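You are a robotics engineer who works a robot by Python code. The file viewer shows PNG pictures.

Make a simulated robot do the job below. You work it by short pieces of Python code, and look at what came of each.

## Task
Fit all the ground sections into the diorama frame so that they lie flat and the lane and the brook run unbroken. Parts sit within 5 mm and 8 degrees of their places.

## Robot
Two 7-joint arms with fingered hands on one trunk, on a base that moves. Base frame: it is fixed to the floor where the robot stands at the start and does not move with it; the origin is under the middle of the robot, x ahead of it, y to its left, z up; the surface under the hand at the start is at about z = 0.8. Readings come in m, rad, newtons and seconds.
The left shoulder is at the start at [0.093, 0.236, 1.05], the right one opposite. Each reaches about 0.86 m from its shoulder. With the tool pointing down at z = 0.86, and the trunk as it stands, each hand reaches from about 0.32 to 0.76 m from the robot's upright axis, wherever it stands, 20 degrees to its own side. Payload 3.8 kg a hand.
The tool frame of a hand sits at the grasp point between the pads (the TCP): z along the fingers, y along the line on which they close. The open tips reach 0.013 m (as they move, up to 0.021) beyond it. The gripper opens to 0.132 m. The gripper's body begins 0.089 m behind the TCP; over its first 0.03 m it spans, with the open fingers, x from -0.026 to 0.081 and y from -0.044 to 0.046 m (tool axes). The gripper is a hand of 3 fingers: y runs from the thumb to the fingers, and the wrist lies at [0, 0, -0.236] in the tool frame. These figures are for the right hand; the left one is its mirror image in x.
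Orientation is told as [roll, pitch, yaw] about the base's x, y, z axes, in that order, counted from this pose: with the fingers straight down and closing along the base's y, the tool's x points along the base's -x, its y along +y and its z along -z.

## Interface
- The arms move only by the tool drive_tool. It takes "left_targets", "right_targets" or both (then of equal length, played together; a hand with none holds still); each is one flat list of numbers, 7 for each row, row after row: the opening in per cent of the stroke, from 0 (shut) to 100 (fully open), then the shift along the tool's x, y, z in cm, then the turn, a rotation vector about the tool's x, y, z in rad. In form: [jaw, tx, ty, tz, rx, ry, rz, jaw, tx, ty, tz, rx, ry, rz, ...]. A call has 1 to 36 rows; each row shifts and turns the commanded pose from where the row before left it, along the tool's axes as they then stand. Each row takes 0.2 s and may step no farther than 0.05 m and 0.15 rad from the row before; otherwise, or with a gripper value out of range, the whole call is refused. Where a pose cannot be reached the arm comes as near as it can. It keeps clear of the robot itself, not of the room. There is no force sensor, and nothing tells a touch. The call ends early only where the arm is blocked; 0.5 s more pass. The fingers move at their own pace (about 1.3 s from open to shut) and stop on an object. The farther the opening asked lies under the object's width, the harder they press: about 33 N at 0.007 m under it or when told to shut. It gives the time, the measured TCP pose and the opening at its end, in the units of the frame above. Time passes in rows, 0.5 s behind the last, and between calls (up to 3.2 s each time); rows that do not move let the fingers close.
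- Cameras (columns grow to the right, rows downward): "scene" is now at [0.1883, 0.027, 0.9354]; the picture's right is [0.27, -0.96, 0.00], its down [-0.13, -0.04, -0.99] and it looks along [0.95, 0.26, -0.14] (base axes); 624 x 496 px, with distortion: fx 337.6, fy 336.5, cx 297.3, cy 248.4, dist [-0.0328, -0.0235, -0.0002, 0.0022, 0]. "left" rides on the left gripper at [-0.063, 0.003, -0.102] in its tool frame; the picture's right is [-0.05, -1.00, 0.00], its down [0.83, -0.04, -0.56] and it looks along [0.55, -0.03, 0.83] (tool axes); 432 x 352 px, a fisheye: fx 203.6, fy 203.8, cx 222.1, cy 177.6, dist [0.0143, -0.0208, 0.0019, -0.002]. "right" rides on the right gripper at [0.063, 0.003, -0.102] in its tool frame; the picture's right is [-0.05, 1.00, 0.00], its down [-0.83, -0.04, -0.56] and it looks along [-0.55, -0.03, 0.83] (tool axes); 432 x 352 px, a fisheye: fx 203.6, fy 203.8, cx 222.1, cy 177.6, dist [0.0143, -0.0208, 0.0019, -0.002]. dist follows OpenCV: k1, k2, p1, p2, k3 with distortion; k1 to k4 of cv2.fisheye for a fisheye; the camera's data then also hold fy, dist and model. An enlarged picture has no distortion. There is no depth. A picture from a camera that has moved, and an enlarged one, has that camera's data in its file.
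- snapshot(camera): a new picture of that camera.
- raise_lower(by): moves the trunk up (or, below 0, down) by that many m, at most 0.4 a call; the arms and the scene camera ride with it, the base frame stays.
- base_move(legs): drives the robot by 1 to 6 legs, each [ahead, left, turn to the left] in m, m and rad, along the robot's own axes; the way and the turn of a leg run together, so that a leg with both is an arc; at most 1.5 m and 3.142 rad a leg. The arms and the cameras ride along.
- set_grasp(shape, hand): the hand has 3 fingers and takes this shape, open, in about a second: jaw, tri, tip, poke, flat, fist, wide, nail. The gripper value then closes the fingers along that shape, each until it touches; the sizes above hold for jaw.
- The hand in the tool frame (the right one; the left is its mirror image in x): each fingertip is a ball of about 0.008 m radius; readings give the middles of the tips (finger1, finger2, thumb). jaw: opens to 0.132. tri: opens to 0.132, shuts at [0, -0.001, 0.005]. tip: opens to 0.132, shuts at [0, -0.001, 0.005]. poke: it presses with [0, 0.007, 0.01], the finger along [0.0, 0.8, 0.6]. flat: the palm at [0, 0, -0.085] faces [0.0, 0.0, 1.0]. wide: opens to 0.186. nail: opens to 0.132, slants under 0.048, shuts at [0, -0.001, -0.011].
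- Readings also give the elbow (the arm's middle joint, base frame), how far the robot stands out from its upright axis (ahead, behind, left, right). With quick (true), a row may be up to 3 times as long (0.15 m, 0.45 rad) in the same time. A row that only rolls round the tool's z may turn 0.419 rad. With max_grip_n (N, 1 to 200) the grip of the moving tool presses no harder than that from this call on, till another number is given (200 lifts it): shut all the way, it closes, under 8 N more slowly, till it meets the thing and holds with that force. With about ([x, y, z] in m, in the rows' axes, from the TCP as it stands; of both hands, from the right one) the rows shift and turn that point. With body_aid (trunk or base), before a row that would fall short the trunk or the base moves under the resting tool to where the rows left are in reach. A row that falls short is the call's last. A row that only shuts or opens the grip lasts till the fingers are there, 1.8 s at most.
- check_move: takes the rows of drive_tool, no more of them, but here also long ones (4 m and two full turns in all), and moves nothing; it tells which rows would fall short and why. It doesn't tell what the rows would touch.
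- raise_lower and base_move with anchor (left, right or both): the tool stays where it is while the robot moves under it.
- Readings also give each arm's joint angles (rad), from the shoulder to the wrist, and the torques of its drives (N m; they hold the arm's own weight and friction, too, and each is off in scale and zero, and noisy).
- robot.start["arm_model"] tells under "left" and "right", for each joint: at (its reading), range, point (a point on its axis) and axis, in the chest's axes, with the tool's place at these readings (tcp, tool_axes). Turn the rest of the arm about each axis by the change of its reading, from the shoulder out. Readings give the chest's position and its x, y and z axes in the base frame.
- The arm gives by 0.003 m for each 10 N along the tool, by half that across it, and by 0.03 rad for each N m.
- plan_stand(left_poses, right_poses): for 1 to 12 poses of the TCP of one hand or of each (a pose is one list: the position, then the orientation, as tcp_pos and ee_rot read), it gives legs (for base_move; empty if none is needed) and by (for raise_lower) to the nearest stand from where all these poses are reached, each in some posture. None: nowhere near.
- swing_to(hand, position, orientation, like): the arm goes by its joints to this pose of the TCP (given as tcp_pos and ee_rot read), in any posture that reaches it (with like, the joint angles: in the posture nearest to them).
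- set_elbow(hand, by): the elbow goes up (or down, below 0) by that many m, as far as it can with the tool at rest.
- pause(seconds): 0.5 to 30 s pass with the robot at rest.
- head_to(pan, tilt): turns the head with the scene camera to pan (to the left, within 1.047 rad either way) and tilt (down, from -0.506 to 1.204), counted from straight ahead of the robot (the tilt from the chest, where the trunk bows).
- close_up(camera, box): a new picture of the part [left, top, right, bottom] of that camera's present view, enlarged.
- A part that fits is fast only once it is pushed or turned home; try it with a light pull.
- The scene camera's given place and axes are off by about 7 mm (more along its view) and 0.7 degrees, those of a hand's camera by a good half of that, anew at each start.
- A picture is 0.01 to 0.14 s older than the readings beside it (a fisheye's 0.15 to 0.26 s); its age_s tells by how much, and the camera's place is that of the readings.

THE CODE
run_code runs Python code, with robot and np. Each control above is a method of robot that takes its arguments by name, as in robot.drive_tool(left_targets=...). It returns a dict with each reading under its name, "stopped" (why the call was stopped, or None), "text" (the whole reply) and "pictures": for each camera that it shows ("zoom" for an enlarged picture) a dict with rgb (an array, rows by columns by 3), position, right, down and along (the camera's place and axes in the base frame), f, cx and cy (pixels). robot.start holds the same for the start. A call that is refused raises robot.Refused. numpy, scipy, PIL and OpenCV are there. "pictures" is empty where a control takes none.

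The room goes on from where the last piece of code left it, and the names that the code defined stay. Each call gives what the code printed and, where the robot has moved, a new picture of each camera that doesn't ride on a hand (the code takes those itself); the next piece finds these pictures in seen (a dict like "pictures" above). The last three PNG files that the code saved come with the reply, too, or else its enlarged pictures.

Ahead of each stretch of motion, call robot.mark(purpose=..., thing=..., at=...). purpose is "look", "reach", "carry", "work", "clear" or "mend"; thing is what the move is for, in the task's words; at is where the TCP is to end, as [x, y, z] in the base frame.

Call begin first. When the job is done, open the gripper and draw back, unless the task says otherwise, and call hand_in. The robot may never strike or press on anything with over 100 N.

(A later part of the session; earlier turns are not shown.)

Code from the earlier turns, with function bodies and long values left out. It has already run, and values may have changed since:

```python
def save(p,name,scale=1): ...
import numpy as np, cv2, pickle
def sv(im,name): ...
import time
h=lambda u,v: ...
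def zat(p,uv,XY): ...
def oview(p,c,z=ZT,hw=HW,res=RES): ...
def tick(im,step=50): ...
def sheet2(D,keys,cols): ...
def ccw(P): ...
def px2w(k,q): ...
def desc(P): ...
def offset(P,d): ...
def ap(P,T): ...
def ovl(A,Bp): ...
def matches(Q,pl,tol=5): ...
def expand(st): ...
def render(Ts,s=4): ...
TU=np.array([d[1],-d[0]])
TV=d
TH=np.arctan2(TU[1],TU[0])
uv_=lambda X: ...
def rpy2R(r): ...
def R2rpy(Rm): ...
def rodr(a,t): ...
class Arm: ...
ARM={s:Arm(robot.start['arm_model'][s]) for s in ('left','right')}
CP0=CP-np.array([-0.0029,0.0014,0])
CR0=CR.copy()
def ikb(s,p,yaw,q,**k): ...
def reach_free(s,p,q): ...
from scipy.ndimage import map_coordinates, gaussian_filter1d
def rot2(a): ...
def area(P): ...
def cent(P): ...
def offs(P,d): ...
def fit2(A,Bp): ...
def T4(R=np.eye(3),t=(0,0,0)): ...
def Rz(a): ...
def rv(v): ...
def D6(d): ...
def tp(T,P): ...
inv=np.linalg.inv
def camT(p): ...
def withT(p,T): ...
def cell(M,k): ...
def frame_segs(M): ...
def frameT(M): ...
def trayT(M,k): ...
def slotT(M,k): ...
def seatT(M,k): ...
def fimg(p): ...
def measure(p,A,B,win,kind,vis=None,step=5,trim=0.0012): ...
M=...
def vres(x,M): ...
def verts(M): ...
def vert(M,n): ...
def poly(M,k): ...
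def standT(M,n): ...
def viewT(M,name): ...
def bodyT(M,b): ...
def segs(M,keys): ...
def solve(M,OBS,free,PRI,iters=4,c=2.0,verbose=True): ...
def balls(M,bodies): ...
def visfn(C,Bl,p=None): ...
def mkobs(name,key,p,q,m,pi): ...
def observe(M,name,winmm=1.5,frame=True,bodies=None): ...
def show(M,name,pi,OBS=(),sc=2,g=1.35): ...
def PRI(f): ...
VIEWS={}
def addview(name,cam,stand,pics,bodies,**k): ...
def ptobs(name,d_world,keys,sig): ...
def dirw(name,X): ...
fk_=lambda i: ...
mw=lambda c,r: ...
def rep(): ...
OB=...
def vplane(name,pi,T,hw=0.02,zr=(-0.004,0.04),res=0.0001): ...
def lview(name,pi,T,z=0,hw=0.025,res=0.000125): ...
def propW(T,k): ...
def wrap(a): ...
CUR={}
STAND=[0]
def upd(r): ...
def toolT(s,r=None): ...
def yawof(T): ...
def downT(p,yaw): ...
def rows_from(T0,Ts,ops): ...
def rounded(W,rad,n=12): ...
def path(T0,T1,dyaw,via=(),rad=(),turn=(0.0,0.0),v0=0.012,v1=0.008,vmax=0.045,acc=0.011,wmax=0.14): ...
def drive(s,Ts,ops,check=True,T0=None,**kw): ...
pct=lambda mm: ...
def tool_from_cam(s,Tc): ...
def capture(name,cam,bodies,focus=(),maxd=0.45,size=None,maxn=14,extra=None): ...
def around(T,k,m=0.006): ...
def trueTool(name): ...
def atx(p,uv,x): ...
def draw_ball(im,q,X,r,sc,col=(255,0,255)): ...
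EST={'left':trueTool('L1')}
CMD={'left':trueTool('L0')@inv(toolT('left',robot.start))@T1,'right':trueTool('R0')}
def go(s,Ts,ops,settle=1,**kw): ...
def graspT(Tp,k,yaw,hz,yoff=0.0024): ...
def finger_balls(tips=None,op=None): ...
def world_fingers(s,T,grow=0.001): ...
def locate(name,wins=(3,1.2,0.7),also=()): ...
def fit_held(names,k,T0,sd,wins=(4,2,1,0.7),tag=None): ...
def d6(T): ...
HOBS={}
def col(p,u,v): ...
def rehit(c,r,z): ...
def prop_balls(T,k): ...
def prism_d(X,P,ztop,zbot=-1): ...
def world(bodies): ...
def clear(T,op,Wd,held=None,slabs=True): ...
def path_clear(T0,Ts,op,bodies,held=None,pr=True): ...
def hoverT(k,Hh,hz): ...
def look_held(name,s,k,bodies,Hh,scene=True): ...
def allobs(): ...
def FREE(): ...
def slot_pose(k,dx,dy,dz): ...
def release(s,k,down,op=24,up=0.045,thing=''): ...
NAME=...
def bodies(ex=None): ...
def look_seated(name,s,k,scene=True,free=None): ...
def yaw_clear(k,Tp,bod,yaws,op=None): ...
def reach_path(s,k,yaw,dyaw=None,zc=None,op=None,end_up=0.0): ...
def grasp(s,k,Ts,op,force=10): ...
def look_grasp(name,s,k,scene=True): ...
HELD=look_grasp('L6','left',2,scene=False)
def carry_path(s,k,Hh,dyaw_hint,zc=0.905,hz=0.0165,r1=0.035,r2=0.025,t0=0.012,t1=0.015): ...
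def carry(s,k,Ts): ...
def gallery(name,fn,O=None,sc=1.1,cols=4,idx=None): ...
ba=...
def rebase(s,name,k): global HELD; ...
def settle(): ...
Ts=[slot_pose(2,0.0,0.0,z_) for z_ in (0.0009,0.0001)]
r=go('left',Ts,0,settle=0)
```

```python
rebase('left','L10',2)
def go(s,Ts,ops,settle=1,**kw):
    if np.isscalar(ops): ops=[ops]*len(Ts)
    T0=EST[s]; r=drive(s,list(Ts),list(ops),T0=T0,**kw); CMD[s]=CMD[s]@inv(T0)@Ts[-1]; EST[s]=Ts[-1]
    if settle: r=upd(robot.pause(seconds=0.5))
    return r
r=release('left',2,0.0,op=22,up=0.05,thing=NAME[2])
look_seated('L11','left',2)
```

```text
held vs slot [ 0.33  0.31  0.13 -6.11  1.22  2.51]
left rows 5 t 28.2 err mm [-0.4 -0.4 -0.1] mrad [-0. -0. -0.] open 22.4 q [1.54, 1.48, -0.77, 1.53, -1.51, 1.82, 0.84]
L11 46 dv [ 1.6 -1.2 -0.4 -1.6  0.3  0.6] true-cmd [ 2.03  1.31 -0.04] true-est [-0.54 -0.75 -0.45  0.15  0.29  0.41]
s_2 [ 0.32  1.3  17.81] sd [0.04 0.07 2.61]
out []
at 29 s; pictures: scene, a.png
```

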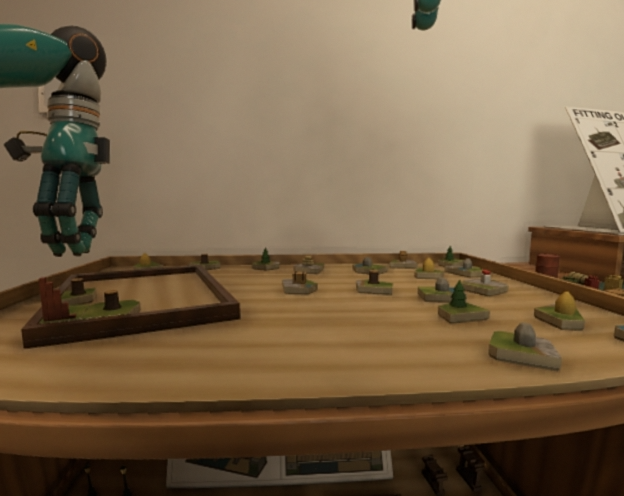

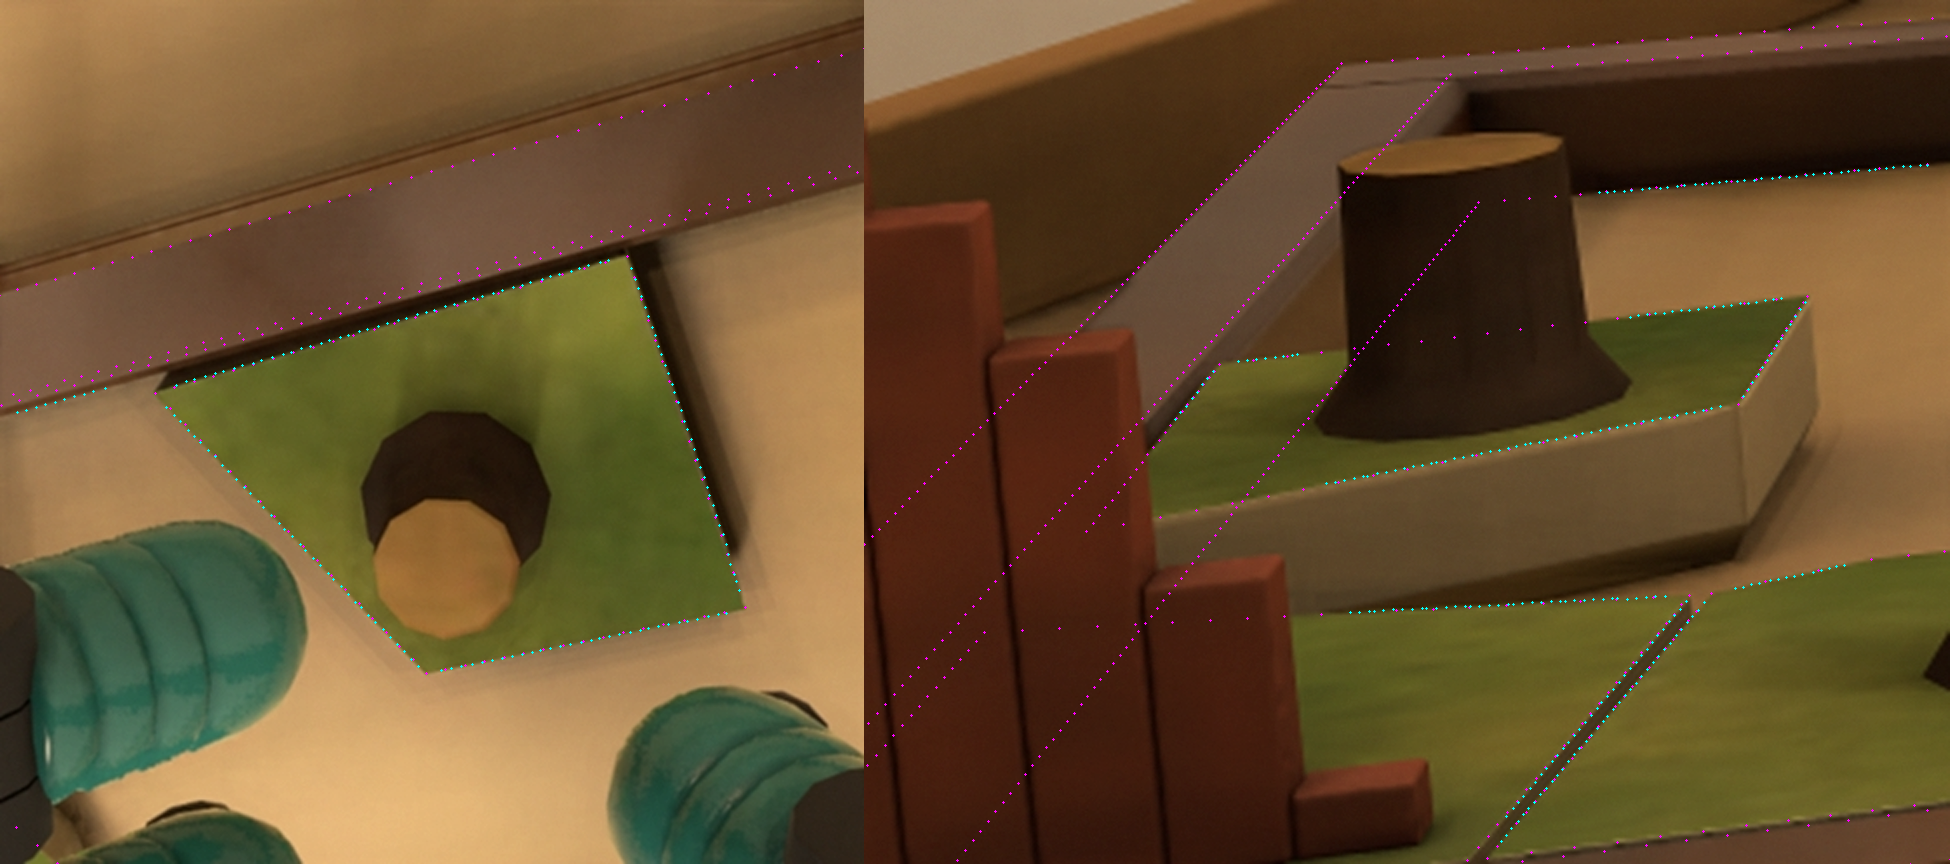

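```python
def ik_at(s,T,base,q,it=60,mar=0.05):
    Bq=T4(Rz(base[2]),(base[0],base[1],0))@T4(CR0,CP0); X=inv(Bq)@T
    return ARM[s].ik(X[:3,3],X[:3,:3],q,it=it,mar=mar)
def feas(s,T,base,q):
    # joint 7 only rolls the hand: solve with the roll left free, then set it
    best=(None,9)
    for a in (0,1.5,-1.5):
        y=base[2]+a; qq,n=ik_at(s,downT(T[:3,3],y),base,q)
        if n<best[1]: best=(qq,n,y)
        if n<1e-3: break
    return best
def table_base(u,v,hd): p=u*TU+v*TV; return np.array([p[0],p[1],TH+np.radians(hd)])
baseA=np.array([-0.0029,0.0014,0.002]); qLn=np.array(CUR['left_joint angles'])
for k in (18,16):
    for nm,Tp in (('pick',trayT(M,k)),('place',slotT(M,k))):
        for dz in (0.021,0.085):
            q,n,y=feas('left',downT(propW(Tp,k)+[0,0,dz],0),baseA,qLn); print(k,nm,dz,round(n,4),q.round(2),round(y,2))
qRm=np.array([1.55,1.55,-0.9,1.8,1.5,-1.6,0.3])
for bs_ in [(0.15,-0.065,60)]:
    base=table_base(*bs_); print(bs_,base)
    for k in (3,4,5,6,7,8,9,10,11,12,13,14,15,17,19):
        s_=''
        for nm,Tp in (('pick',trayT(M,k)),('place',slotT(M,k))):
            for dz in (0.021,0.085):
                q,n,y=feas('right',downT(propW(Tp,k)+[0,0,dz],0),base,qRm); s_+=' | %.4f'%n+(str(q.round(1)) if dz<0.05 else '')
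        print(k,s_)
```

```text
18 pick 0.021 0.0001 [ 1.98  0.33 -1.08  1.24 -1.75  1.74 -0.26] 0.0
18 pick 0.085 0.0001 [ 2.08  0.33 -1.02  1.21 -1.69  1.83 -0.27] 0.0
18 place 0.021 0.0 [ 1.51  1.38 -0.8   1.52 -1.6   1.7  -1.07] 0.0
18 place 0.085 0.0 [ 1.62  1.39 -0.76  1.49 -1.57  1.84 -1.08] 0.0
16 pick 0.021 0.0001 [ 2.06  0.25 -1.08  0.69 -1.78  1.68 -0.71] 0.0
16 pick 0.085 0.0001 [ 2.17  0.25 -1.05  0.62 -1.75  1.76 -0.74] 0.0
16 place 0.021 0.0 [ 1.48  1.43 -0.79  1.39 -1.59  1.68 -1.25] 0.0
16 place 0.085 0.0 [ 1.6   1.44 -0.77  1.35 -1.58  1.83 -1.26] 0.0
(0.15, -0.065, 60) [ 0.16293073 -0.01336327  1.37427045]
3  | 0.0000[ 1.7  1.3 -1.   0.9  1.5 -1.7 -1.6] | 0.0000 | 0.0000[ 1.4  1.8 -0.9  1.9  1.8 -1.4 -1.1] | 0.0000
4  | 0.0000[ 1.4  1.6 -0.9  1.2  1.7 -1.6 -1.6] | 0.0000 | 0.0000[ 1.4  1.7 -0.9  1.7  1.7 -1.5 -1.2] | 0.0000
5  | 0.0000[ 1.2  2.  -1.1  1.5  2.  -1.3 -1.7] | 0.0000 | 0.0000[ 1.5  1.6 -0.9  2.2  1.7 -1.6 -0.6] | 0.0000
6  | 0.0000[ 1.3  2.3 -1.4  1.7  2.1 -1.1 -1.9] | 0.0000 | 0.0000[ 1.6  1.5 -0.9  1.6  1.6 -1.6 -1. ] | 0.0000
7  | 0.0000[ 1.3  2.5 -1.3  2.3  1.9 -1.  -1.4] | 0.0001 | 0.0000[ 1.5  1.5 -0.9  1.8  1.6 -1.6 -0.9] | 0.0000
8  | 0.0001[ 1.5  2.5 -1.7  1.7  2.2 -1.1 -2.2] | 0.0043 | 0.0000[ 1.6  1.3 -0.9  1.6  1.6 -1.7 -1. ] | 0.0000
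9  | 0.0002[ 1.6  2.4 -1.9  1.3  2.3 -1.2 -2.5] | 0.0002 | 0.0000[ 1.5  1.7 -0.8  2.4  1.7 -1.5 -0.4] | 0.0000
10  | 0.0001[ 1.9  2.4 -2.2  0.9  2.3 -1.3 -2.9] | 0.0002 | 0.0001[ 1.3  2.  -0.9  2.4  1.8 -1.3 -0.8] | 0.0001
11  | 0.0001[ 0.9  2.4 -2.   1.5  0.   0.9 -1.6] | 0.0000 | 0.0000[ 1.5  1.7 -0.9  1.9  1.7 -1.5 -0.9] | 0.0000
12  | 0.0009[ 0.1  2.5 -1.6  1.8  0.6  0.8 -1.9] | 0.0473 | 0.0000[ 1.6  1.4 -0.9  2.1  1.6 -1.6 -0.5] | 0.0001
13  | 0.0001[-0.6  2.5 -1.5  2.1  1.2  1.1 -2.6] | 0.0062 | 0.0000[ 1.4  1.8 -0.9  2.3  1.7 -1.4 -0.6] | 0.0000
14  | 0.1226[ 0.7  2.5 -1.6  2.2  2.8 -0.5 -2.6] | 0.0867 | 0.0002[ 0.7  2.2 -0.3  2.5  1.9 -1.1 -0.7] | 0.0000
15  | 0.0895[ 0.7  2.5 -1.8  2.2  2.8 -0.4 -1.3] | 0.0732 | 0.0000[ 1.3  1.9 -0.9  2.2  1.8 -1.3 -0.9] | 0.0000
17  | 0.0000[-0.1  2.4 -2.1  2.4  1.2  0.9 -0.1] | 0.1603 | 0.0000[ 1.4  1.7 -0.9  1.7  1.7 -1.5 -1.1] | 0.0000
19  | 0.0000[-0.   2.1 -2.4  2.4  1.3  1.2 -0.5] | 0.1650 | 0.0000[ 1.4  1.7 -0.9  2.1  1.7 -1.5 -0.8] | 0.0000
at 29 s; pictures: none, as the robot has not moved
```

```python
def ik_free(s,p,q,mar=0.08):
    # position and vertical axis only; the roll is left to joint 7
    A_=ARM[s]; q=np.array(q,float); lo=A_.lim[:,0]+mar; hi=A_.lim[:,1]-mar; lo[3]=0.45
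    pc_=CR0.T@(np.array(p)-CP0); zc_=CR0.T@np.array([0,0,-1.])
    for it in range(50):
        x,Rm,P,A=A_.fk(q); e=np.r_[pc_-x,0.3*np.cross(Rm[:,2],zc_)]; n=np.linalg.norm(e)
        if n<3e-4: break
        if n>0.06: e*=0.06/n
        Pz=np.eye(3)-np.outer(zc_,zc_); J=np.vstack([np.cross(A,x-P).T,0.3*Pz@A.T]); w=np.r_[np.ones(6),0]
        for _ in range(3):
            Jw=J*w; dq=w*(Jw.T@np.linalg.solve(Jw@Jw.T+3e-4*np.eye(6),e)); bad=((q<=lo+1e-6)&(dq<0))|((q>=hi-1e-6)&(dq>0))
            if not (bad&(w>0)).any(): break
            w[bad]=0
        q=np.clip(q+dq,lo,hi)
    return q,n
xs=np.arange(0.0,0.75,0.02); ys=np.arange(-0.88,0.36,0.02); OK=np.zeros((len(xs),len(ys)),bool); Q2=np.zeros(OK.shape); t=time.time()
for i,x in enumerate(xs):
    for j,y in enumerate(ys):
        d=np.hypot(x-0.09,y+0.22)
        if d>0.66 or d<0.18: continue
        q,n=ik_free('right',(x,y,0.835),qRm)
        if n<1e-3:
            q2,n=ik_free('right',(x,y,0.905),q); OK[i,j]=n<1e-3 and q[5]<-0.5 and q[4]>0.5; Q2[i,j]=q[1]
print(time.time()-t)
for i in range(len(xs)-1,-1,-1): print('%.2f '%xs[i]+''.join(('#' if Q2[i,j]<2.3 else '+') if OK[i,j] else '.' for j in range(len(ys)-1,-1,-1)))
from scipy.ndimage import distance_transform_edt as edt
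SDF=(edt(OK)-edt(~OK))*0.02; SDF-=np.sign(SDF)*0.01
def marg(p,base,s='right'):
    l=rot2(-base[2])@(np.array(p[:2])-base[:2]); y=l[1] if s=='right' else -l[1]
    return float(map_coordinates(SDF,[[(l[0]-xs[0])/0.02],[(y-ys[0])/0.02]],order=1,cval=-0.2)[0])
REST=[3,4,5,6,7,8,9,10,11,12,13,14,15,17,19]
PK={k:propW(trayT(M,k),k) for k in range(3,20)}; PLc={k:propW(slotT(M,k),k) for k in range(3,20)}
def umax(hd): a=np.radians(abs(hd)); return 0.393-0.035-max(0.162*np.cos(a)+0.10*np.sin(a),0.15*np.cos(a)+0.145*np.sin(a))
for hd in (0,15,25,35,45):
    for v in np.arange(-0.2,0.21,0.04):
        base=table_base(umax(hd),v,hd); print(hd,round(umax(hd),3),round(v,2),[k for k in range(3,20) if min(marg(PK[k],base),marg(PLc[k],base))>0.0],'L',[k for k in range(3,20) if min(marg(PK[k],base,'left'),marg(PLc[k],base,'left'))>0.0])
```

```text
33.87830471992493
0.74 ..............................................................
0.72 ..............................................................
0.70 ........................###########...........................
0.68 ....................###################.......................
0.66 .................########################.....................
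0.64 ...............############################...................
0.62 .............################################.................
0.60 ............###################################...............
0.58 ..........######################################..............
0.56 .........########################################.............
0.54 ........##########################################............
0.52 .......############################################...........
0.50 ......##############################################..........
0.48 .....################################################.........
0.46 ....##################################################........
0.44 ....###################################################.......
0.42 ...####################################################.......
0.40 ..######################################################......
0.38 ..######################################################......
0.36 ..#######################################################.....
0.34 .#######################.........########################.....
0.32 .#####################..............###+++++++++##########....
0.30 .####################.................++++++++++++########....
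0.28 .###################...................+++++++++++++#######...
0.26 .##################.............................+++++######...
0.24 .#################.................................+++#####...
0.22 .################...................................+++####...
0.20 .################....................................++#####..
0.18 ..##############......................................++####..
0.16 ..##############......................................++####..
0.14 ..##############.......................................++###..
0.12 ...#############.......................................++###..
0.10 ...#############.......................................+++##..
0.08 ....############........................................++#...
0.06 ....############........................................++#...
0.04 .....###########........................................+++#..
0.02 ......##########........................................++++..
0.00 .......##########........................................++...
0 0.196 -0.2 [10, 14] L [4, 5, 6, 7, 8, 12, 13, 14, 15, 16, 17, 18, 19]
0 0.196 -0.16 [9, 10, 13, 14] L [4, 5, 6, 7, 13, 14, 15, 16, 17, 18, 19]
0 0.196 -0.12 [9, 10, 13, 14, 15] L [3, 4, 6, 7, 14, 15, 16, 17, 18, 19]
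0 0.196 -0.08 [9, 10, 12, 13, 14, 15] L [3, 4, 7, 14, 15, 16, 17, 18]
0 0.196 -0.04 [9, 11, 12, 13, 14, 15] L [3, 4, 7, 14, 15, 16, 18]
0 0.196 0.0 [7, 9, 11, 12, 13, 14, 15, 16, 17] L [3, 7, 14, 16, 18]
0 0.196 0.04 [6, 7, 9, 11, 12, 13, 14, 15, 16, 17] L [3, 7, 16, 18]
0 0.196 0.08 [6, 7, 8, 11, 12, 13, 14, 15, 16, 17] L [3, 7]
0 0.196 0.12 [5, 6, 7, 8, 11, 12, 13, 14, 15, 16, 17] L [7]
0 0.196 0.16 [5, 6, 7, 8, 11, 12, 13, 14, 15, 16, 17] L []
0 0.196 0.2 [5, 6, 7, 8, 12, 13, 14, 15, 16, 17] L []
15 0.176 -0.2 [9, 10, 13, 14, 15] L [7, 14, 15, 16, 17, 18, 19]
15 0.176 -0.16 [9, 10, 13, 14, 15] L [7, 14, 15, 16, 17, 18, 19]
15 0.176 -0.12 [9, 10, 12, 13, 14, 15] L [7, 14, 15, 16, 18]
15 0.176 -0.08 [7, 9, 10, 11, 12, 13, 14, 15] L [7, 14, 16, 18]
15 0.176 -0.04 [5, 7, 9, 10, 11, 12, 13, 14, 15] L [7, 16, 18]
15 0.176 0.0 [5, 6, 7, 8, 9, 10, 11, 12, 13, 14, 15] L [7, 18]
15 0.176 0.04 [5, 6, 7, 8, 9, 11, 12, 13, 14, 15] L [7]
15 0.176 0.08 [4, 5, 6, 7, 8, 9, 11, 12, 13, 14, 15, 16] L []
15 0.176 0.12 [4, 5, 6, 7, 8, 9, 11, 12, 13, 14, 15, 16] L []
15 0.176 0.16 [4, 5, 6, 7, 8, 11, 12, 13, 14, 15, 16] L []
15 0.176 0.2 [3, 4, 5, 6, 7, 8, 12, 13, 14, 15] L []
25 0.161 -0.2 [9, 10, 13, 14, 15] L [7, 14, 15, 16, 18]
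25 0.161 -0.16 [9, 10, 12, 13, 14, 15] L [7, 14, 15, 16, 18]
25 0.161 -0.12 [5, 7, 9, 10, 11, 12, 13, 14, 15] L [7, 16, 18]
25 0.161 -0.08 [5, 7, 9, 10, 11, 12, 13, 14, 15] L [7, 18]
25 0.161 -0.04 [5, 6, 7, 8, 9, 10, 11, 12, 13, 14, 15] L []
25 0.161 0.0 [5, 6, 7, 8, 9, 10, 11, 12, 13, 14, 15] L []
25 0.161 0.04 [4, 5, 6, 7, 8, 9, 11, 12, 13, 14, 15] L []
25 0.161 0.08 [4, 5, 6, 7, 8, 9, 11, 12, 13, 14, 15] L []
25 0.161 0.12 [3, 4, 5, 6, 7, 8, 9, 11, 12, 13, 14, 15] L []
25 0.161 0.16 [3, 4, 5, 6, 7, 8, 11, 12, 13] L []
25 0.161 0.2 [3, 4, 5, 6, 7, 8, 12, 13] L []
35 0.152 -0.2 [9, 10, 11, 12, 13, 14, 15] L [16, 18]
35 0.152 -0.16 [5, 7, 9, 10, 11, 12, 13, 14, 15] L [16, 18]
35 0.152 -0.12 [5, 6, 7, 9, 10, 11, 12, 13, 14, 15] L [18]
35 0.152 -0.08 [5, 6, 7, 8, 9, 10, 11, 12, 13, 14, 15] L []
35 0.152 -0.04 [4, 5, 6, 7, 8, 9, 10, 11, 12, 14] L []
35 0.152 0.0 [4, 5, 6, 7, 8, 9, 10, 11, 12, 14] L []
35 0.152 0.04 [4, 5, 6, 7, 8, 9, 11, 12, 14] L []
35 0.152 0.08 [3, 4, 5, 6, 7, 8, 9, 11, 12] L []
35 0.152 0.12 [3, 4, 5, 6, 7, 8, 11, 12] L []
35 0.152 0.16 [3, 4, 5, 6, 7, 8, 11, 12] L []
35 0.152 0.2 [3, 4, 5, 6, 7, 8, 12, 13] L []
45 0.149 -0.2 [5, 7, 9, 10, 11, 12, 14] L [18]
45 0.149 -0.16 [5, 6, 7, 9, 10, 11, 12, 14] L [18]
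45 0.149 -0.12 [5, 6, 7, 8, 9, 10, 11, 12, 14] L []
45 0.149 -0.08 [4, 5, 6, 7, 8, 9, 10, 11, 12, 14] L []
45 0.149 -0.04 [4, 5, 6, 7, 8, 9, 10, 11, 12, 14] L []
45 0.149 0.0 [3, 4, 5, 6, 7, 8, 9, 10, 11] L []
45 0.149 0.04 [3, 4, 5, 6, 7, 8, 11] L []
45 0.149 0.08 [3, 4, 5, 6, 7, 8, 11, 12] L []
45 0.149 0.12 [3, 4, 5, 6, 8, 11, 12] L []
45 0.149 0.16 [3, 4, 6, 8] L []
45 0.149 0.2 [3, 4, 6, 8] L []
at 29 s; pictures: none, as the robot has not moved
```

```python
KS=list(range(3,20)); ST=[]; MG=[]
for hd in range(-35,36,5):
    for du in (0,0.02,0.05):
        for v in np.arange(-0.32,0.2,0.01):
            base=table_base(umax(hd)-du,v,hd); ST.append((hd,round(umax(hd)-du,3),round(v,2)))
            MG.append([[min(marg(PK[k],base,s),marg(PLc[k],base,s)) for k in KS] for s in ('left','right')])
MG=np.array(MG); Bm=MG.max(1)
mA=np.array([min(marg(PK[k],baseA,'left'),marg(PLc[k],baseA,'left')) for k in KS]); print('A',dict(zip(KS,mA.round(3))))
one=np.maximum(Bm,mA); o=np.argsort(-one.min(1))[:6]
for i in o: print(ST[i],one[i].min().round(3),{k:('L' if MG[i,0,j]>MG[i,1,j] else 'R',round(Bm[i,j]*1000)) for j,k in enumerate(KS) if Bm[i,j]<0.015})
best=[]
for i in range(len(ST)):
    m=np.maximum(Bm[i][None],Bm).min(1); j=m.argmax(); best.append((m[j],i,j))
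best.sort(reverse=True)
for m,i,j in best[:12:2]:
    print(round(m,3),ST[i],ST[j]); 
    for a in (i,j): print('    ',{k:('L' if MG[a,0,n]>MG[a,1,n] else 'R')+str(round(Bm[a,n]*1000)) for n,k in enumerate(KS) if Bm[a,n]>0.005})
```

```text
A {3: np.float64(-0.2), 4: np.float64(-0.2), 5: np.float64(-0.2), 6: np.float64(-0.2), 7: np.float64(0.015), 8: np.float64(-0.2), 9: np.float64(-0.2), 10: np.float64(-0.2), 11: np.float64(-0.2), 12: np.float64(-0.2), 13: np.float64(-0.2), 14: np.float64(-0.039), 15: np.float64(-0.053), 16: np.float64(0.006), 17: np.float64(-0.054), 18: np.float64(0.073), 19: np.float64(-0.055)}
(0, np.float64(0.196), np.float64(0.03)) -0.02 {4: ('L', -16), 5: ('R', -14), 6: ('R', -6), 8: ('R', -18), 9: ('R', 12), 10: ('R', -20), 19: ('R', -14)}
(0, np.float64(0.196), np.float64(0.02)) -0.024 {4: ('L', -16), 5: ('R', -19), 6: ('R', -12), 8: ('R', -24), 9: ('R', 14), 10: ('R', -15), 19: ('R', -17)}
(0, np.float64(0.196), np.float64(0.04)) -0.024 {4: ('L', -16), 5: ('R', -8), 6: ('R', 1), 8: ('R', -12), 9: ('R', 3), 10: ('R', -24), 19: ('R', -14)}
(-20, np.float64(0.167), np.float64(-0.28)) -0.025 {3: ('L', -25), 4: ('L', 12), 5: ('L', -3), 9: ('L', -21), 10: ('L', -25), 12: ('L', -21), 18: ('L', -57)}
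(0, np.float64(0.196), np.float64(0.05)) -0.028 {4: ('L', -16), 5: ('R', -6), 6: ('R', 9), 8: ('R', -4), 9: ('R', -5), 10: ('R', -28), 19: ('R', -14)}
(-20, np.float64(0.167), np.float64(-0.29)) -0.03 {3: ('L', -30), 4: ('L', 6), 5: ('L', -6), 9: ('L', -24), 10: ('L', -18), 12: ('L', -20), 14: ('L', 12), 18: ('L', -65)}
0.039 (30, np.float64(0.156), np.float64(-0.08)) (-25, np.float64(0.161), np.float64(-0.11))
     {5: 'R39', 6: 'R10', 7: 'R50', 9: 'R69', 10: 'R41', 11: 'R74', 12: 'R110', 13: 'R44', 14: 'R85', 15: 'R21'}
     {3: 'L40', 4: 'L50', 5: 'L15', 6: 'L79', 7: 'L83', 8: 'L46', 13: 'L10', 15: 'L77', 16: 'L47', 17: 'L141', 18: 'L49', 19: 'L60'}
0.039 (-25, np.float64(0.161), np.float64(-0.11)) (30, np.float64(0.156), np.float64(-0.08))
     {3: 'L40', 4: 'L50', 5: 'L15', 6: 'L79', 7: 'L83', 8: 'L46', 13: 'L10', 15: 'L77', 16: 'L47', 17: 'L141', 18: 'L49', 19: 'L60'}
     {5: 'R39', 6: 'R10', 7: 'R50', 9: 'R69', 10: 'R41', 11: 'R74', 12: 'R110', 13: 'R44', 14: 'R85', 15: 'R21'}
0.037 (-25, np.float64(0.161), np.float64(-0.12)) (30, np.float64(0.156), np.float64(-0.08))
     {3: 'L37', 4: 'L50', 5: 'L16', 6: 'L79', 7: 'L79', 8: 'L50', 13: 'L8', 15: 'L78', 16: 'L43', 17: 'L150', 18: 'L46', 19: 'L62'}
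     {5: 'R39', 6: 'R10', 7: 'R50', 9: 'R69', 10: 'R41', 11: 'R74', 12: 'R110', 13: 'R44', 14: 'R85', 15: 'R21'}
0.035 (30, np.float64(0.156), np.float64(-0.09)) (-25, np.float64(0.161), np.float64(-0.12))
     {5: 'R35', 7: 'R41', 9: 'R72', 10: 'R44', 11: 'R66', 12: 'R101', 13: 'R49', 14: 'R88', 15: 'R23', 18: 'L12'}
     {3: 'L37', 4: 'L50', 5: 'L16', 6: 'L79', 7: 'L79', 8: 'L50', 13: 'L8', 15: 'L78', 16: 'L43', 17: 'L150', 18: 'L46', 19: 'L62'}
0.034 (30, np.float64(0.156), np.float64(-0.06)) (-25, np.float64(0.161), np.float64(-0.12))
     {5: 'R41', 6: 'R25', 7: 'R64', 8: 'R16', 9: 'R64', 10: 'R37', 11: 'R90', 12: 'R126', 13: 'R34', 14: 'R78', 15: 'R25'}
     {3: 'L37', 4: 'L50', 5: 'L16', 6: 'L79', 7: 'L79', 8: 'L50', 13: 'L8', 15: 'L78', 16: 'L43', 17: 'L150', 18: 'L46', 19: 'L62'}
0.033 (35, np.float64(0.152), np.float64(0.11)) (10, np.float64(0.181), np.float64(-0.16))
     {3: 'R36', 4: 'R54', 5: 'R57', 6: 'R105', 7: 'R71', 8: 'R94', 11: 'R35', 12: 'R52'}
     {7: 'L112', 9: 'R37', 10: 'R34', 13: 'R42', 14: 'R99', 15: 'L68', 16: 'L130', 17: 'L58', 18: 'L137', 19: 'L33'}
at 29 s; pictures: none, as the robot has not moved
```

```python
SD=solve(M,allobs(),FREE(),PRI,iters=2); rep(); print(M['s_1']*1000,M['s_2']*1000)
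for hd,v in [(25,-0.08),(27,-0.07),(30,-0.07)]:
    base=table_base(umax(hd),v,hd); print(hd,v,{k:(round(marg(PK[k],base)*1000),round(marg(PLc[k],base)*1000)) for k in (9,14,12,5,13,10,11,15,7)})
EST['left']=trueTool('L11')
T0=EST['left']; T1=downT(T0[:3,3]+[-0.03,0.01,0.075],yawof(T0)-0.5)
Ts=path(T0,T1,-0.5,via=[T0[:3,3]+[0,0,0.05]],rad=[(0.03,0.03)],turn=(0.0,0.0),v0=0.015,v1=0.015)
robot.mark(purpose='clear',thing='left hand, clear of the diorama for the step',at=[float(x) for x in T1[:3,3]])
r=go('left',Ts,pct(22),settle=0)
def leg_to(base):
    x,y,hd=CUR['robot x, y, heading']; d=rot2(-hd)@(base[:2]-[x,y]); th=base[2]-hd
    V=np.array([[np.sin(th),-(1-np.cos(th))],[1-np.cos(th),np.sin(th)]])/th
    return [*[float(a) for a in np.linalg.solve(V,d)],float(th)]
baseB=table_base(umax(28),-0.075,28); leg=leg_to(baseB); print(baseB,leg)
robot.mark(purpose='reach',thing='the far ground sections (step up to the bench)',at=[float(x) for x in PK[9]+[0,0,0.02]])
r=upd(robot.base_move(legs=[leg])); print(r['text'])
```

```text
obs 1511 med 0.34 out 6
WH [191.49 252.02] +- [0.37 0.48]
gap [0.93] +- [0.03]
rim [-0.1  11.76  0.07] +- [0.06 0.03 0.03]
thick [12.02] +- [0.03]
zt [814.33] +- [0.42]
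zf [822.28] +- [0.42]
frame [ 420.22  351.73 -865.32] +- [0.37 0.36 2.48]
mt_left [-0.21 -0.12 -1.48 -4.74 -2.83 -0.09] +- [0.41 0.44 0.57 0.84 1.55 2.18]
mt_right [-3.02 -1.14  5.89  3.26 -1.78 -2.33] +- [1.1  1.17 1.17 1.87 2.21 2.57]
mt_scene [3.07 1.02 0.9  4.67 6.22 1.84] +- [1.08 0.49 1.06 0.6  2.52 0.69]
bev [1.41 2.32 0.01] +- [0.12 0.12 0.04]
[ 0.15068323 -0.26639846 -5.64911443] [ 0.26953976  1.39247552 17.74118628]
25 -0.08 {9: (60, 150), 14: (94, 126), 12: (164, 88), 5: (20, 117), 13: (82, 155), 10: (38, 156), 11: (124, 59), 15: (32, 124), 7: (146, 29)}
27 -0.07 {9: (66, 134), 14: (90, 109), 12: (160, 104), 5: (32, 133), 13: (63, 161), 10: (35, 141), 11: (122, 72), 15: (31, 139), 7: (136, 44)}
30 -0.07 {9: (67, 124), 14: (81, 98), 12: (150, 119), 5: (42, 145), 13: (39, 155), 10: (38, 132), 11: (118, 81), 15: (21, 150), 7: (124, 56)}
left rows 5 t 30.2 err mm [ 1.  -0.1 -2.3] mrad [-3. -5.  0.] open 22.4 q [1.58, 1.62, -0.67, 1.62, -1.41, 1.9, 0.36]
[ 0.17323116 -0.02042858  0.81576509] [0.15723593104342604, -0.09258982470882214, 0.813765088074431]
time_s: 36.7
left_tcp_pos: [0.2818, 0.6039, 0.9686]
left_ee_rot: [-0.001, 0.0, 2.101]
left_opening: 0.0224
left_shape: jaw
left_fingertips: [[-0.0116, 0.0186, 0.0052], [0.0121, 0.019, 0.0047], [-0.0008, -0.0203, 0.0041]]
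left_joint angles: [1.58, 1.616, -0.672, 1.625, -1.41, 1.899, 0.363]
left_joint torques: [9.5, 7.83, 6.87, -0.72, -0.21, -0.07, -0.08]
left_elbow: [0.009, 0.5244, 1.1028]
right_tcp_pos: [0.5266, 0.1769, 1.0752]
right_ee_rot: [-0.001, 0.001, 0.643]
right_opening: 0.1318
right_shape: jaw
right_fingertips: [[0.0121, 0.074, 0.0059], [-0.0118, 0.0739, 0.0046], [-0.0002, -0.0751, 0.0041]]
right_joint angles: [2.292, 0.895, -0.951, 1.703, 1.981, -2.002, -0.099]
right_joint torques: [10.88, 3.96, 3.37, -2.01, 0.04, -0.01, 0.03]
right_elbow: [0.6394, -0.0654, 1.1766]
trunk travel left (down, up): [-0.354, 0.128]
robot x, y, heading: [0.1386, -0.0318, 0.64]
stands out: [0.558, 0.28, 0.587, 0.398]
chest position: [0.1745, -0.0018, 1.0526]
chest axes: [[0.7021, 0.5253, -0.4807], [-0.5991, 0.8007, 0.0], [0.3849, 0.288, 0.8769]]
head pan, tilt: [0.271, 0.138]
stopped in leg 1: the robot was blocked (the scanner: something stands in the base's way); the commanded pose is now the measured one
at 37 s; pictures: scene
```

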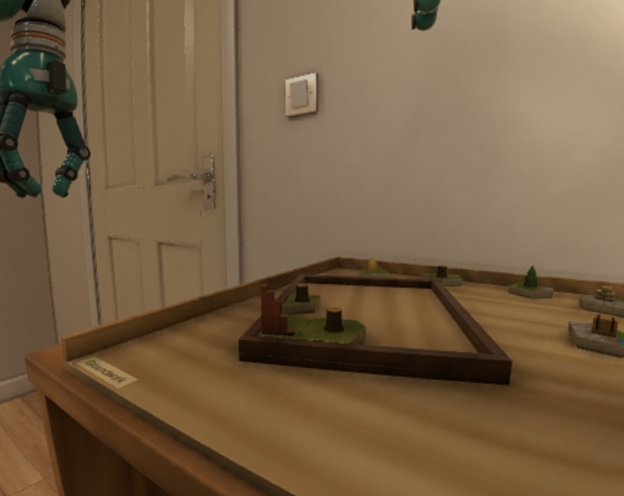

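```python
print(uv_(np.array(CUR['robot x, y, heading'])))
def umax(hd): return 0.119
ST=[]; MG=[]
for hd in range(-60,61,5):
    for du in (0,0.03):
        for v in np.arange(-0.45,0.3,0.01):
            base=table_base(umax(hd)-du,v,hd); ST.append((hd,round(umax(hd)-du,3),round(float(v),2)))
            MG.append([[min(marg(PK[k],base,s),marg(PLc[k],base,s)) for k in KS] for s in ('left','right')])
MG=np.array(MG); Bm=MG.max(1)
print({k:(ST[Bm[:,j].argmax()],round(Bm[:,j].max()*1000)) for j,k in enumerate(KS)})
best=[]
for i in range(len(ST)):
    m=np.maximum(Bm[i][None],Bm).min(1); j=m.argmax(); best.append((m[j],i,j))
best.sort(reverse=True)
def shw(a): print('    ',ST[a],{k:('L' if MG[a,0,n]>MG[a,1,n] else 'R')+str(round(Bm[a,n]*1000)) for n,k in enumerate(KS) if Bm[a,n]>-0.005})
for m,i,j in best[:12:2]:
    print(round(m,3)); shw(i); shw(j)
for hd in (20,30,35,40,45,50):
    for v in (-0.15,-0.11,-0.07,-0.03): shw(ST.index((hd,0.119,v)))
```

```text
(0.121, -0.075)
{3: ((-60, 0.119, 0.25), 93), 4: ((60, 0.119, 0.1), 78), 5: ((60, 0.119, -0.05), 83), 6: ((55, 0.119, -0.05), 111), 7: ((20, 0.119, 0.25), 161), 8: ((45, 0.119, 0.0), 98), 9: ((60, 0.119, -0.32), 89), 10: ((55, 0.119, -0.34), 82), 11: ((35, 0.119, -0.05), 88), 12: ((35, 0.119, -0.06), 127), 13: ((15, 0.119, 0.02), 156), 14: ((10, 0.119, -0.01), 167), 15: ((-15, 0.119, -0.25), 162), 16: ((-15, 0.119, -0.13), 160), 17: ((-30, 0.119, -0.12), 143), 18: ((-10, 0.089, -0.11), 166), 19: ((-10, 0.119, -0.23), 163)}
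0.021
     (45, 0.119, -0.09) {5: 'R39', 6: 'R49', 7: 'R88', 8: 'R36', 9: 'R57', 10: 'R23', 11: 'R39', 12: 'R50', 14: 'R68'}
     (-30, 0.119, -0.06) {3: 'L21', 4: 'L25', 5: 'L27', 6: 'L37', 7: 'L98', 8: 'L3', 13: 'L28', 14: 'L22', 15: 'L104', 16: 'L61', 17: 'L93', 18: 'L68', 19: 'L82'}
0.021
     (45, 0.119, -0.11) {5: 'R36', 6: 'R35', 7: 'R74', 8: 'R22', 9: 'R64', 10: 'R29', 11: 'R39', 12: 'R57', 14: 'R73'}
     (-30, 0.119, -0.06) {3: 'L21', 4: 'L25', 5: 'L27', 6: 'L37', 7: 'L98', 8: 'L3', 13: 'L28', 14: 'L22', 15: 'L104', 16: 'L61', 17: 'L93', 18: 'L68', 19: 'L82'}
0.021
     (45, 0.119, -0.08) {4: 'R0', 5: 'R42', 6: 'R56', 7: 'R95', 8: 'R43', 9: 'R54', 10: 'R21', 11: 'R39', 12: 'R48', 14: 'R61'}
     (-30, 0.119, -0.06) {3: 'L21', 4: 'L25', 5: 'L27', 6: 'L37', 7: 'L98', 8: 'L3', 13: 'L28', 14: 'L22', 15: 'L104', 16: 'L61', 17: 'L93', 18: 'L68', 19: 'L82'}
0.02
     (-30, 0.119, -0.05) {3: 'L25', 4: 'L26', 5: 'L27', 6: 'L38', 7: 'L103', 8: 'L-2', 13: 'L20', 14: 'L23', 15: 'L105', 16: 'L66', 17: 'L84', 18: 'L68', 19: 'L77'}
     (45, 0.119, -0.11) {5: 'R36', 6: 'R35', 7: 'R74', 8: 'R22', 9: 'R64', 10: 'R29', 11: 'R39', 12: 'R57', 14: 'R73'}
0.018
     (-35, 0.119, -0.05) {3: 'L34', 4: 'L40', 5: 'L13', 6: 'L52', 7: 'L56', 8: 'L20', 13: 'L16', 14: 'L-2', 15: 'L87', 16: 'L18', 17: 'L110', 18: 'L32', 19: 'L70'}
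     (35, 0.119, -0.08) {5: 'R20', 6: 'R5', 7: 'R48', 8: 'R0', 9: 'R40', 10: 'R19', 11: 'R70', 12: 'R113', 13: 'R28', 14: 'R100', 15: 'R46'}
0.018
     (-35, 0.119, -0.03) {3: 'L38', 4: 'L43', 5: 'L16', 6: 'L40', 7: 'L68', 8: 'L8', 13: 'L18', 14: 'L9', 15: 'L91', 16: 'L30', 17: 'L92', 18: 'L43', 19: 'L67'}
     (45, 0.119, -0.11) {5: 'R36', 6: 'R35', 7: 'R74', 8: 'R22', 9: 'R64', 10: 'R29', 11: 'R39', 12: 'R57', 14: 'R73'}
     (20, 0.119, -0.15) {7: 'L12', 9: 'R16', 10: 'R-1', 13: 'R52', 14: 'R111', 15: 'R28', 16: 'L47', 18: 'L77'}
     (20, 0.119, -0.11) {7: 'L1', 9: 'R12', 10: 'R-3', 12: 'R27', 13: 'R87', 14: 'R142', 15: 'R54', 16: 'L19', 18: 'L74'}
     (20, 0.119, -0.07) {9: 'R7', 11: 'R16', 12: 'R54', 13: 'R115', 14: 'R153', 15: 'R81', 18: 'L36'}
     (20, 0.119, -0.03) {7: 'R20', 9: 'R1', 11: 'R44', 12: 'R86', 13: 'R143', 14: 'R138', 15: 'R94', 16: 'R17', 17: 'R2', 18: 'L-1'}
     (30, 0.119, -0.15) {9: 'R37', 10: 'R23', 11: 'R0', 12: 'R33', 13: 'R96', 14: 'R133', 15: 'R64', 16: 'L12', 18: 'L41'}
     (30, 0.119, -0.11) {7: 'R8', 9: 'R40', 10: 'R15', 11: 'R29', 12: 'R65', 13: 'R90', 14: 'R124', 15: 'R59', 18: 'L30'}
     (30, 0.119, -0.07) {5: 'R11', 6: 'R2', 7: 'R30', 9: 'R32', 10: 'R6', 11: 'R60', 12: 'R99', 13: 'R70', 14: 'R116', 15: 'R57', 18: 'L-4'}
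     (30, 0.119, -0.03) {5: 'R13', 6: 'R22', 7: 'R61', 8: 'R11', 9: 'R22', 11: 'R81', 12: 'R121', 13: 'R50', 14: 'R104', 15: 'R61'}
     (35, 0.119, -0.15) {5: 'R0', 9: 'R51', 10: 'R33', 11: 'R25', 12: 'R53', 13: 'R68', 14: 'R117', 15: 'R47', 18: 'L18'}
     (35, 0.119, -0.11) {5: 'R3', 7: 'R26', 9: 'R45', 10: 'R24', 11: 'R48', 12: 'R87', 13: 'R45', 14: 'R104', 15: 'R42', 18: 'L4'}
     (35, 0.119, -0.07) {5: 'R26', 6: 'R14', 7: 'R54', 8: 'R6', 9: 'R38', 10: 'R17', 11: 'R78', 12: 'R120', 13: 'R22', 14: 'R98', 15: 'R42'}
     (35, 0.119, -0.03) {5: 'R31', 6: 'R50', 7: 'R79', 8: 'R29', 9: 'R31', 10: 'R-2', 11: 'R78', 12: 'R112', 13: 'R-1', 14: 'R89', 15: 'R20'}
     (40, 0.119, -0.15) {5: 'R11', 7: 'R14', 9: 'R57', 10: 'R45', 11: 'R43', 12: 'R75', 13: 'R23', 14: 'R96', 15: 'R31', 18: 'L2'}
     (40, 0.119, -0.11) {5: 'R23', 6: 'R18', 7: 'R41', 9: 'R53', 10: 'R28', 11: 'R79', 12: 'R106', 13: 'R-2', 14: 'R87', 15: 'R27'}
     (40, 0.119, -0.07) {5: 'R32', 6: 'R44', 7: 'R75', 8: 'R22', 9: 'R49', 10: 'R13', 11: 'R69', 12: 'R83', 14: 'R82', 15: 'R1'}
     (40, 0.119, -0.03) {4: 'R-1', 5: 'R42', 6: 'R70', 7: 'R103', 8: 'R58', 9: 'R40', 10: 'R-3', 11: 'R67', 12: 'R70', 14: 'R69'}
     (45, 0.119, -0.15) {5: 'R22', 6: 'R7', 7: 'R40', 9: 'R68', 10: 'R40', 11: 'R54', 12: 'R82', 14: 'R79', 15: 'R14'}
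     (45, 0.119, -0.11) {5: 'R36', 6: 'R35', 7: 'R74', 8: 'R22', 9: 'R64', 10: 'R29', 11: 'R39', 12: 'R57', 14: 'R73'}
     (45, 0.119, -0.07) {4: 'R3', 5: 'R46', 6: 'R63', 7: 'R99', 8: 'R50', 9: 'R52', 10: 'R18', 11: 'R39', 12: 'R44', 14: 'R54'}
     (45, 0.119, -0.03) {4: 'R14', 5: 'R58', 6: 'R92', 7: 'R86', 8: 'R79', 9: 'R39', 10: 'R10', 11: 'R39', 12: 'R22', 14: 'R25'}
     (50, 0.119, -0.15) {5: 'R34', 6: 'R26', 7: 'R61', 8: 'R9', 9: 'R71', 10: 'R46', 11: 'R16', 12: 'R34', 14: 'R66'}
     (50, 0.119, -0.11) {4: 'R-4', 5: 'R49', 6: 'R57', 7: 'R92', 8: 'R39', 9: 'R61', 10: 'R37', 11: 'R12', 12: 'R19', 14: 'R40'}
     (50, 0.119, -0.07) {4: 'R7', 5: 'R65', 6: 'R87', 7: 'R81', 8: 'R70', 9: 'R52', 10: 'R15', 11: 'R11', 12: 'R-2', 14: 'R9'}
     (50, 0.119, -0.03) {3: 'R-5', 4: 'R22', 5: 'R68', 6: 'R103', 7: 'R72', 8: 'R71', 9: 'R42', 10: 'R8', 11: 'R20'}
at 37 s; pictures: none, as the robot has not moved
```

```python
baseB=table_base(0.118,-0.077,35.5); leg=leg_to(baseB); print(leg)
robot.mark(purpose='reach',thing='the far ground sections (turn toward them with the right shoulder)',at=[float(x) for x in PK[9]+[0,0,0.02]])
r=upd(robot.base_move(legs=[leg])); print(r['stopped'],r['time_s'],r['robot x, y, heading'],uv_(np.array(r['robot x, y, heading'])),np.degrees(r['robot x, y, heading'][2]-TH))
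robot.mark(purpose='look',thing='diorama frame and ground sections',at=[float(x) for x in CUR['right_tcp_pos']])
r=upd(robot.head_to(pan=-0.50,tilt=0.22)); print(r['right_tcp_pos'],r['right_ee_rot'])
b=robot.snapshot(camera='right')['pictures']['right']; save(b,'a.png',2)
```

```text
[-0.0037864495205190926, -0.0007439360411108962, 0.3066647819740057]
None 38.3 [0.1363, -0.0312, 0.944] (0.119, -0.073) 35.34731923956693
[0.4427, 0.28, 1.0748] [0.0, 0.0, 0.949]
at 40 s; pictures: scene, a.png
```

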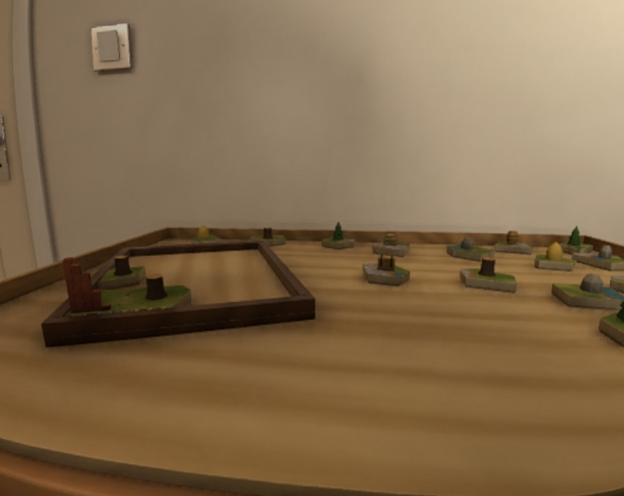

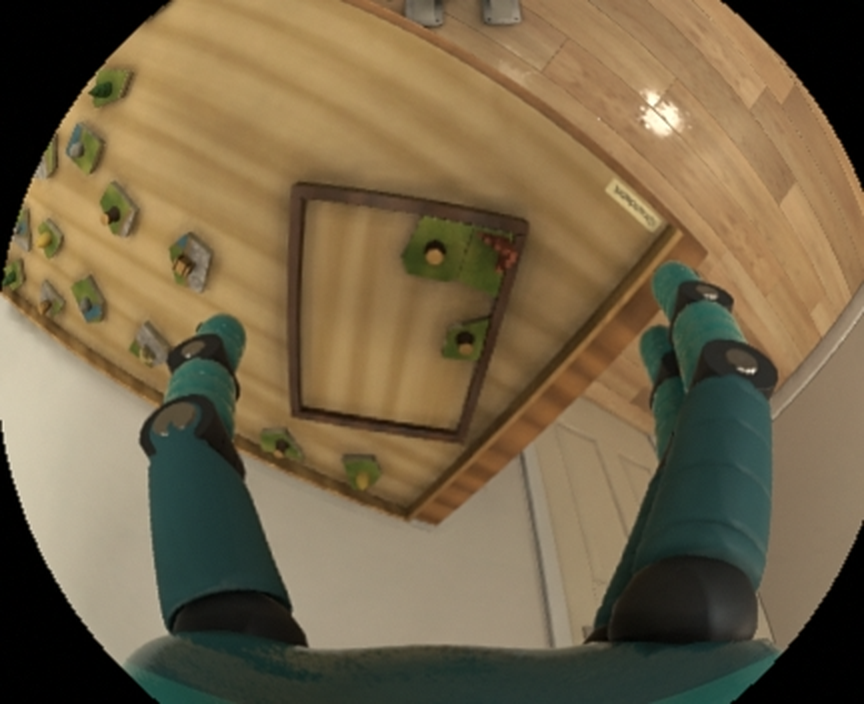

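```python
STAND[0]=1; M['st_1']=np.zeros(6)
capture('R1','right',bodies(),maxd=0.75,maxn=24,size=60,extra=world_fingers('right',toolT('right'))); capture('S3','scene',bodies(),maxd=1.0,maxn=14)
for win in (8,5,3,1.5,0.8):
    for n in ('R1','S3'): OB[n]=observe(M,n,win)
    sd=solve(M,OB['R1']+OB['S3'],['st_1','dv_R1','dv_S3'],PRI,iters=3); print((M['st_1']*1000).round(1),(M['dv_R1']*1000).round(1),(M['dv_S3']*1000).round(1))
SD=solve(M,allobs(),FREE(),PRI,iters=2); rep(); print(M['s_1']*1000,M['s_2']*1000,(M['dv_R1']*1000).round(1),(M['dv_S3']*1000).round(1))
gallery('R1','a.png')
```

```text
obs 164 med 0.47 out 11
[-1.3  1.9  1.7  0.   0.1 -0.9] [ 1.7 -1.  -0.9 -0.7  0.2  0.9] [ 0.9 -0.3  1.9 -0.8  1.8  0.5]
obs 162 med 0.44 out 4
[-1.3  1.9  1.8  0.   0.1 -0.9] [ 1.7 -1.  -0.8 -0.7  0.2  0.8] [ 1.  -0.3  1.9 -0.8  1.8  0.5]
obs 161 med 0.47 out 1
[-1.3  1.9  1.8  0.   0.1 -0.9] [ 1.7 -1.  -0.8 -0.7  0.1  0.8] [ 1.  -0.3  1.9 -0.8  1.8  0.5]
obs 164 med 0.46 out 1
[-1.3  1.9  1.8  0.   0.1 -0.9] [ 1.7 -1.  -0.8 -0.7  0.1  0.8] [ 1.  -0.3  1.9 -0.8  1.8  0.5]
obs 164 med 0.46 out 1
[-1.3  1.9  1.8  0.   0.1 -0.9] [ 1.7 -1.  -0.8 -0.7  0.1  0.8] [ 1.  -0.3  1.9 -0.8  1.8  0.5]
obs 1675 med 0.35 out 7
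WH [191.   251.36] +- [0.33 0.43]
gap [0.93] +- [0.03]
rim [-0.15 11.76  0.04] +- [0.06 0.03 0.03]
thick [11.99] +- [0.03]
zt [814.4] +- [0.42]
zf [822.34] +- [0.42]
frame [ 420.38  351.99 -865.78] +- [0.35 0.35 1.97]
mt_left [-0.28 -0.28 -1.06 -4.72 -3.14  0.25] +- [0.41 0.43 0.56 0.83 1.33 1.8 ]
mt_right [-0.8  -2.08  6.4   2.75 -1.8  -1.87] +- [0.86 0.84 0.95 1.42 1.78 2.15]
mt_scene [2.05 1.15 2.13 4.63 6.73 1.94] +- [0.87 0.48 0.87 0.58 2.03 0.65]
bev [1.36 2.38 0.02] +- [0.1  0.11 0.04]
st_1 [-0.62  1.33  1.19  0.01  0.07 -0.49] +- [1.04 1.15 1.58 0.39 0.83 0.81]
[ 0.15426992 -0.2991198  -4.99419583] [ 0.21187734  1.36205159 17.2783553 ] [ 0.9 -0.5 -0.4 -0.6  0.2  0.1] [ 0.5 -0.2  0.9 -0.4  1.2  0.3]
at 40 s; pictures: a.png
```

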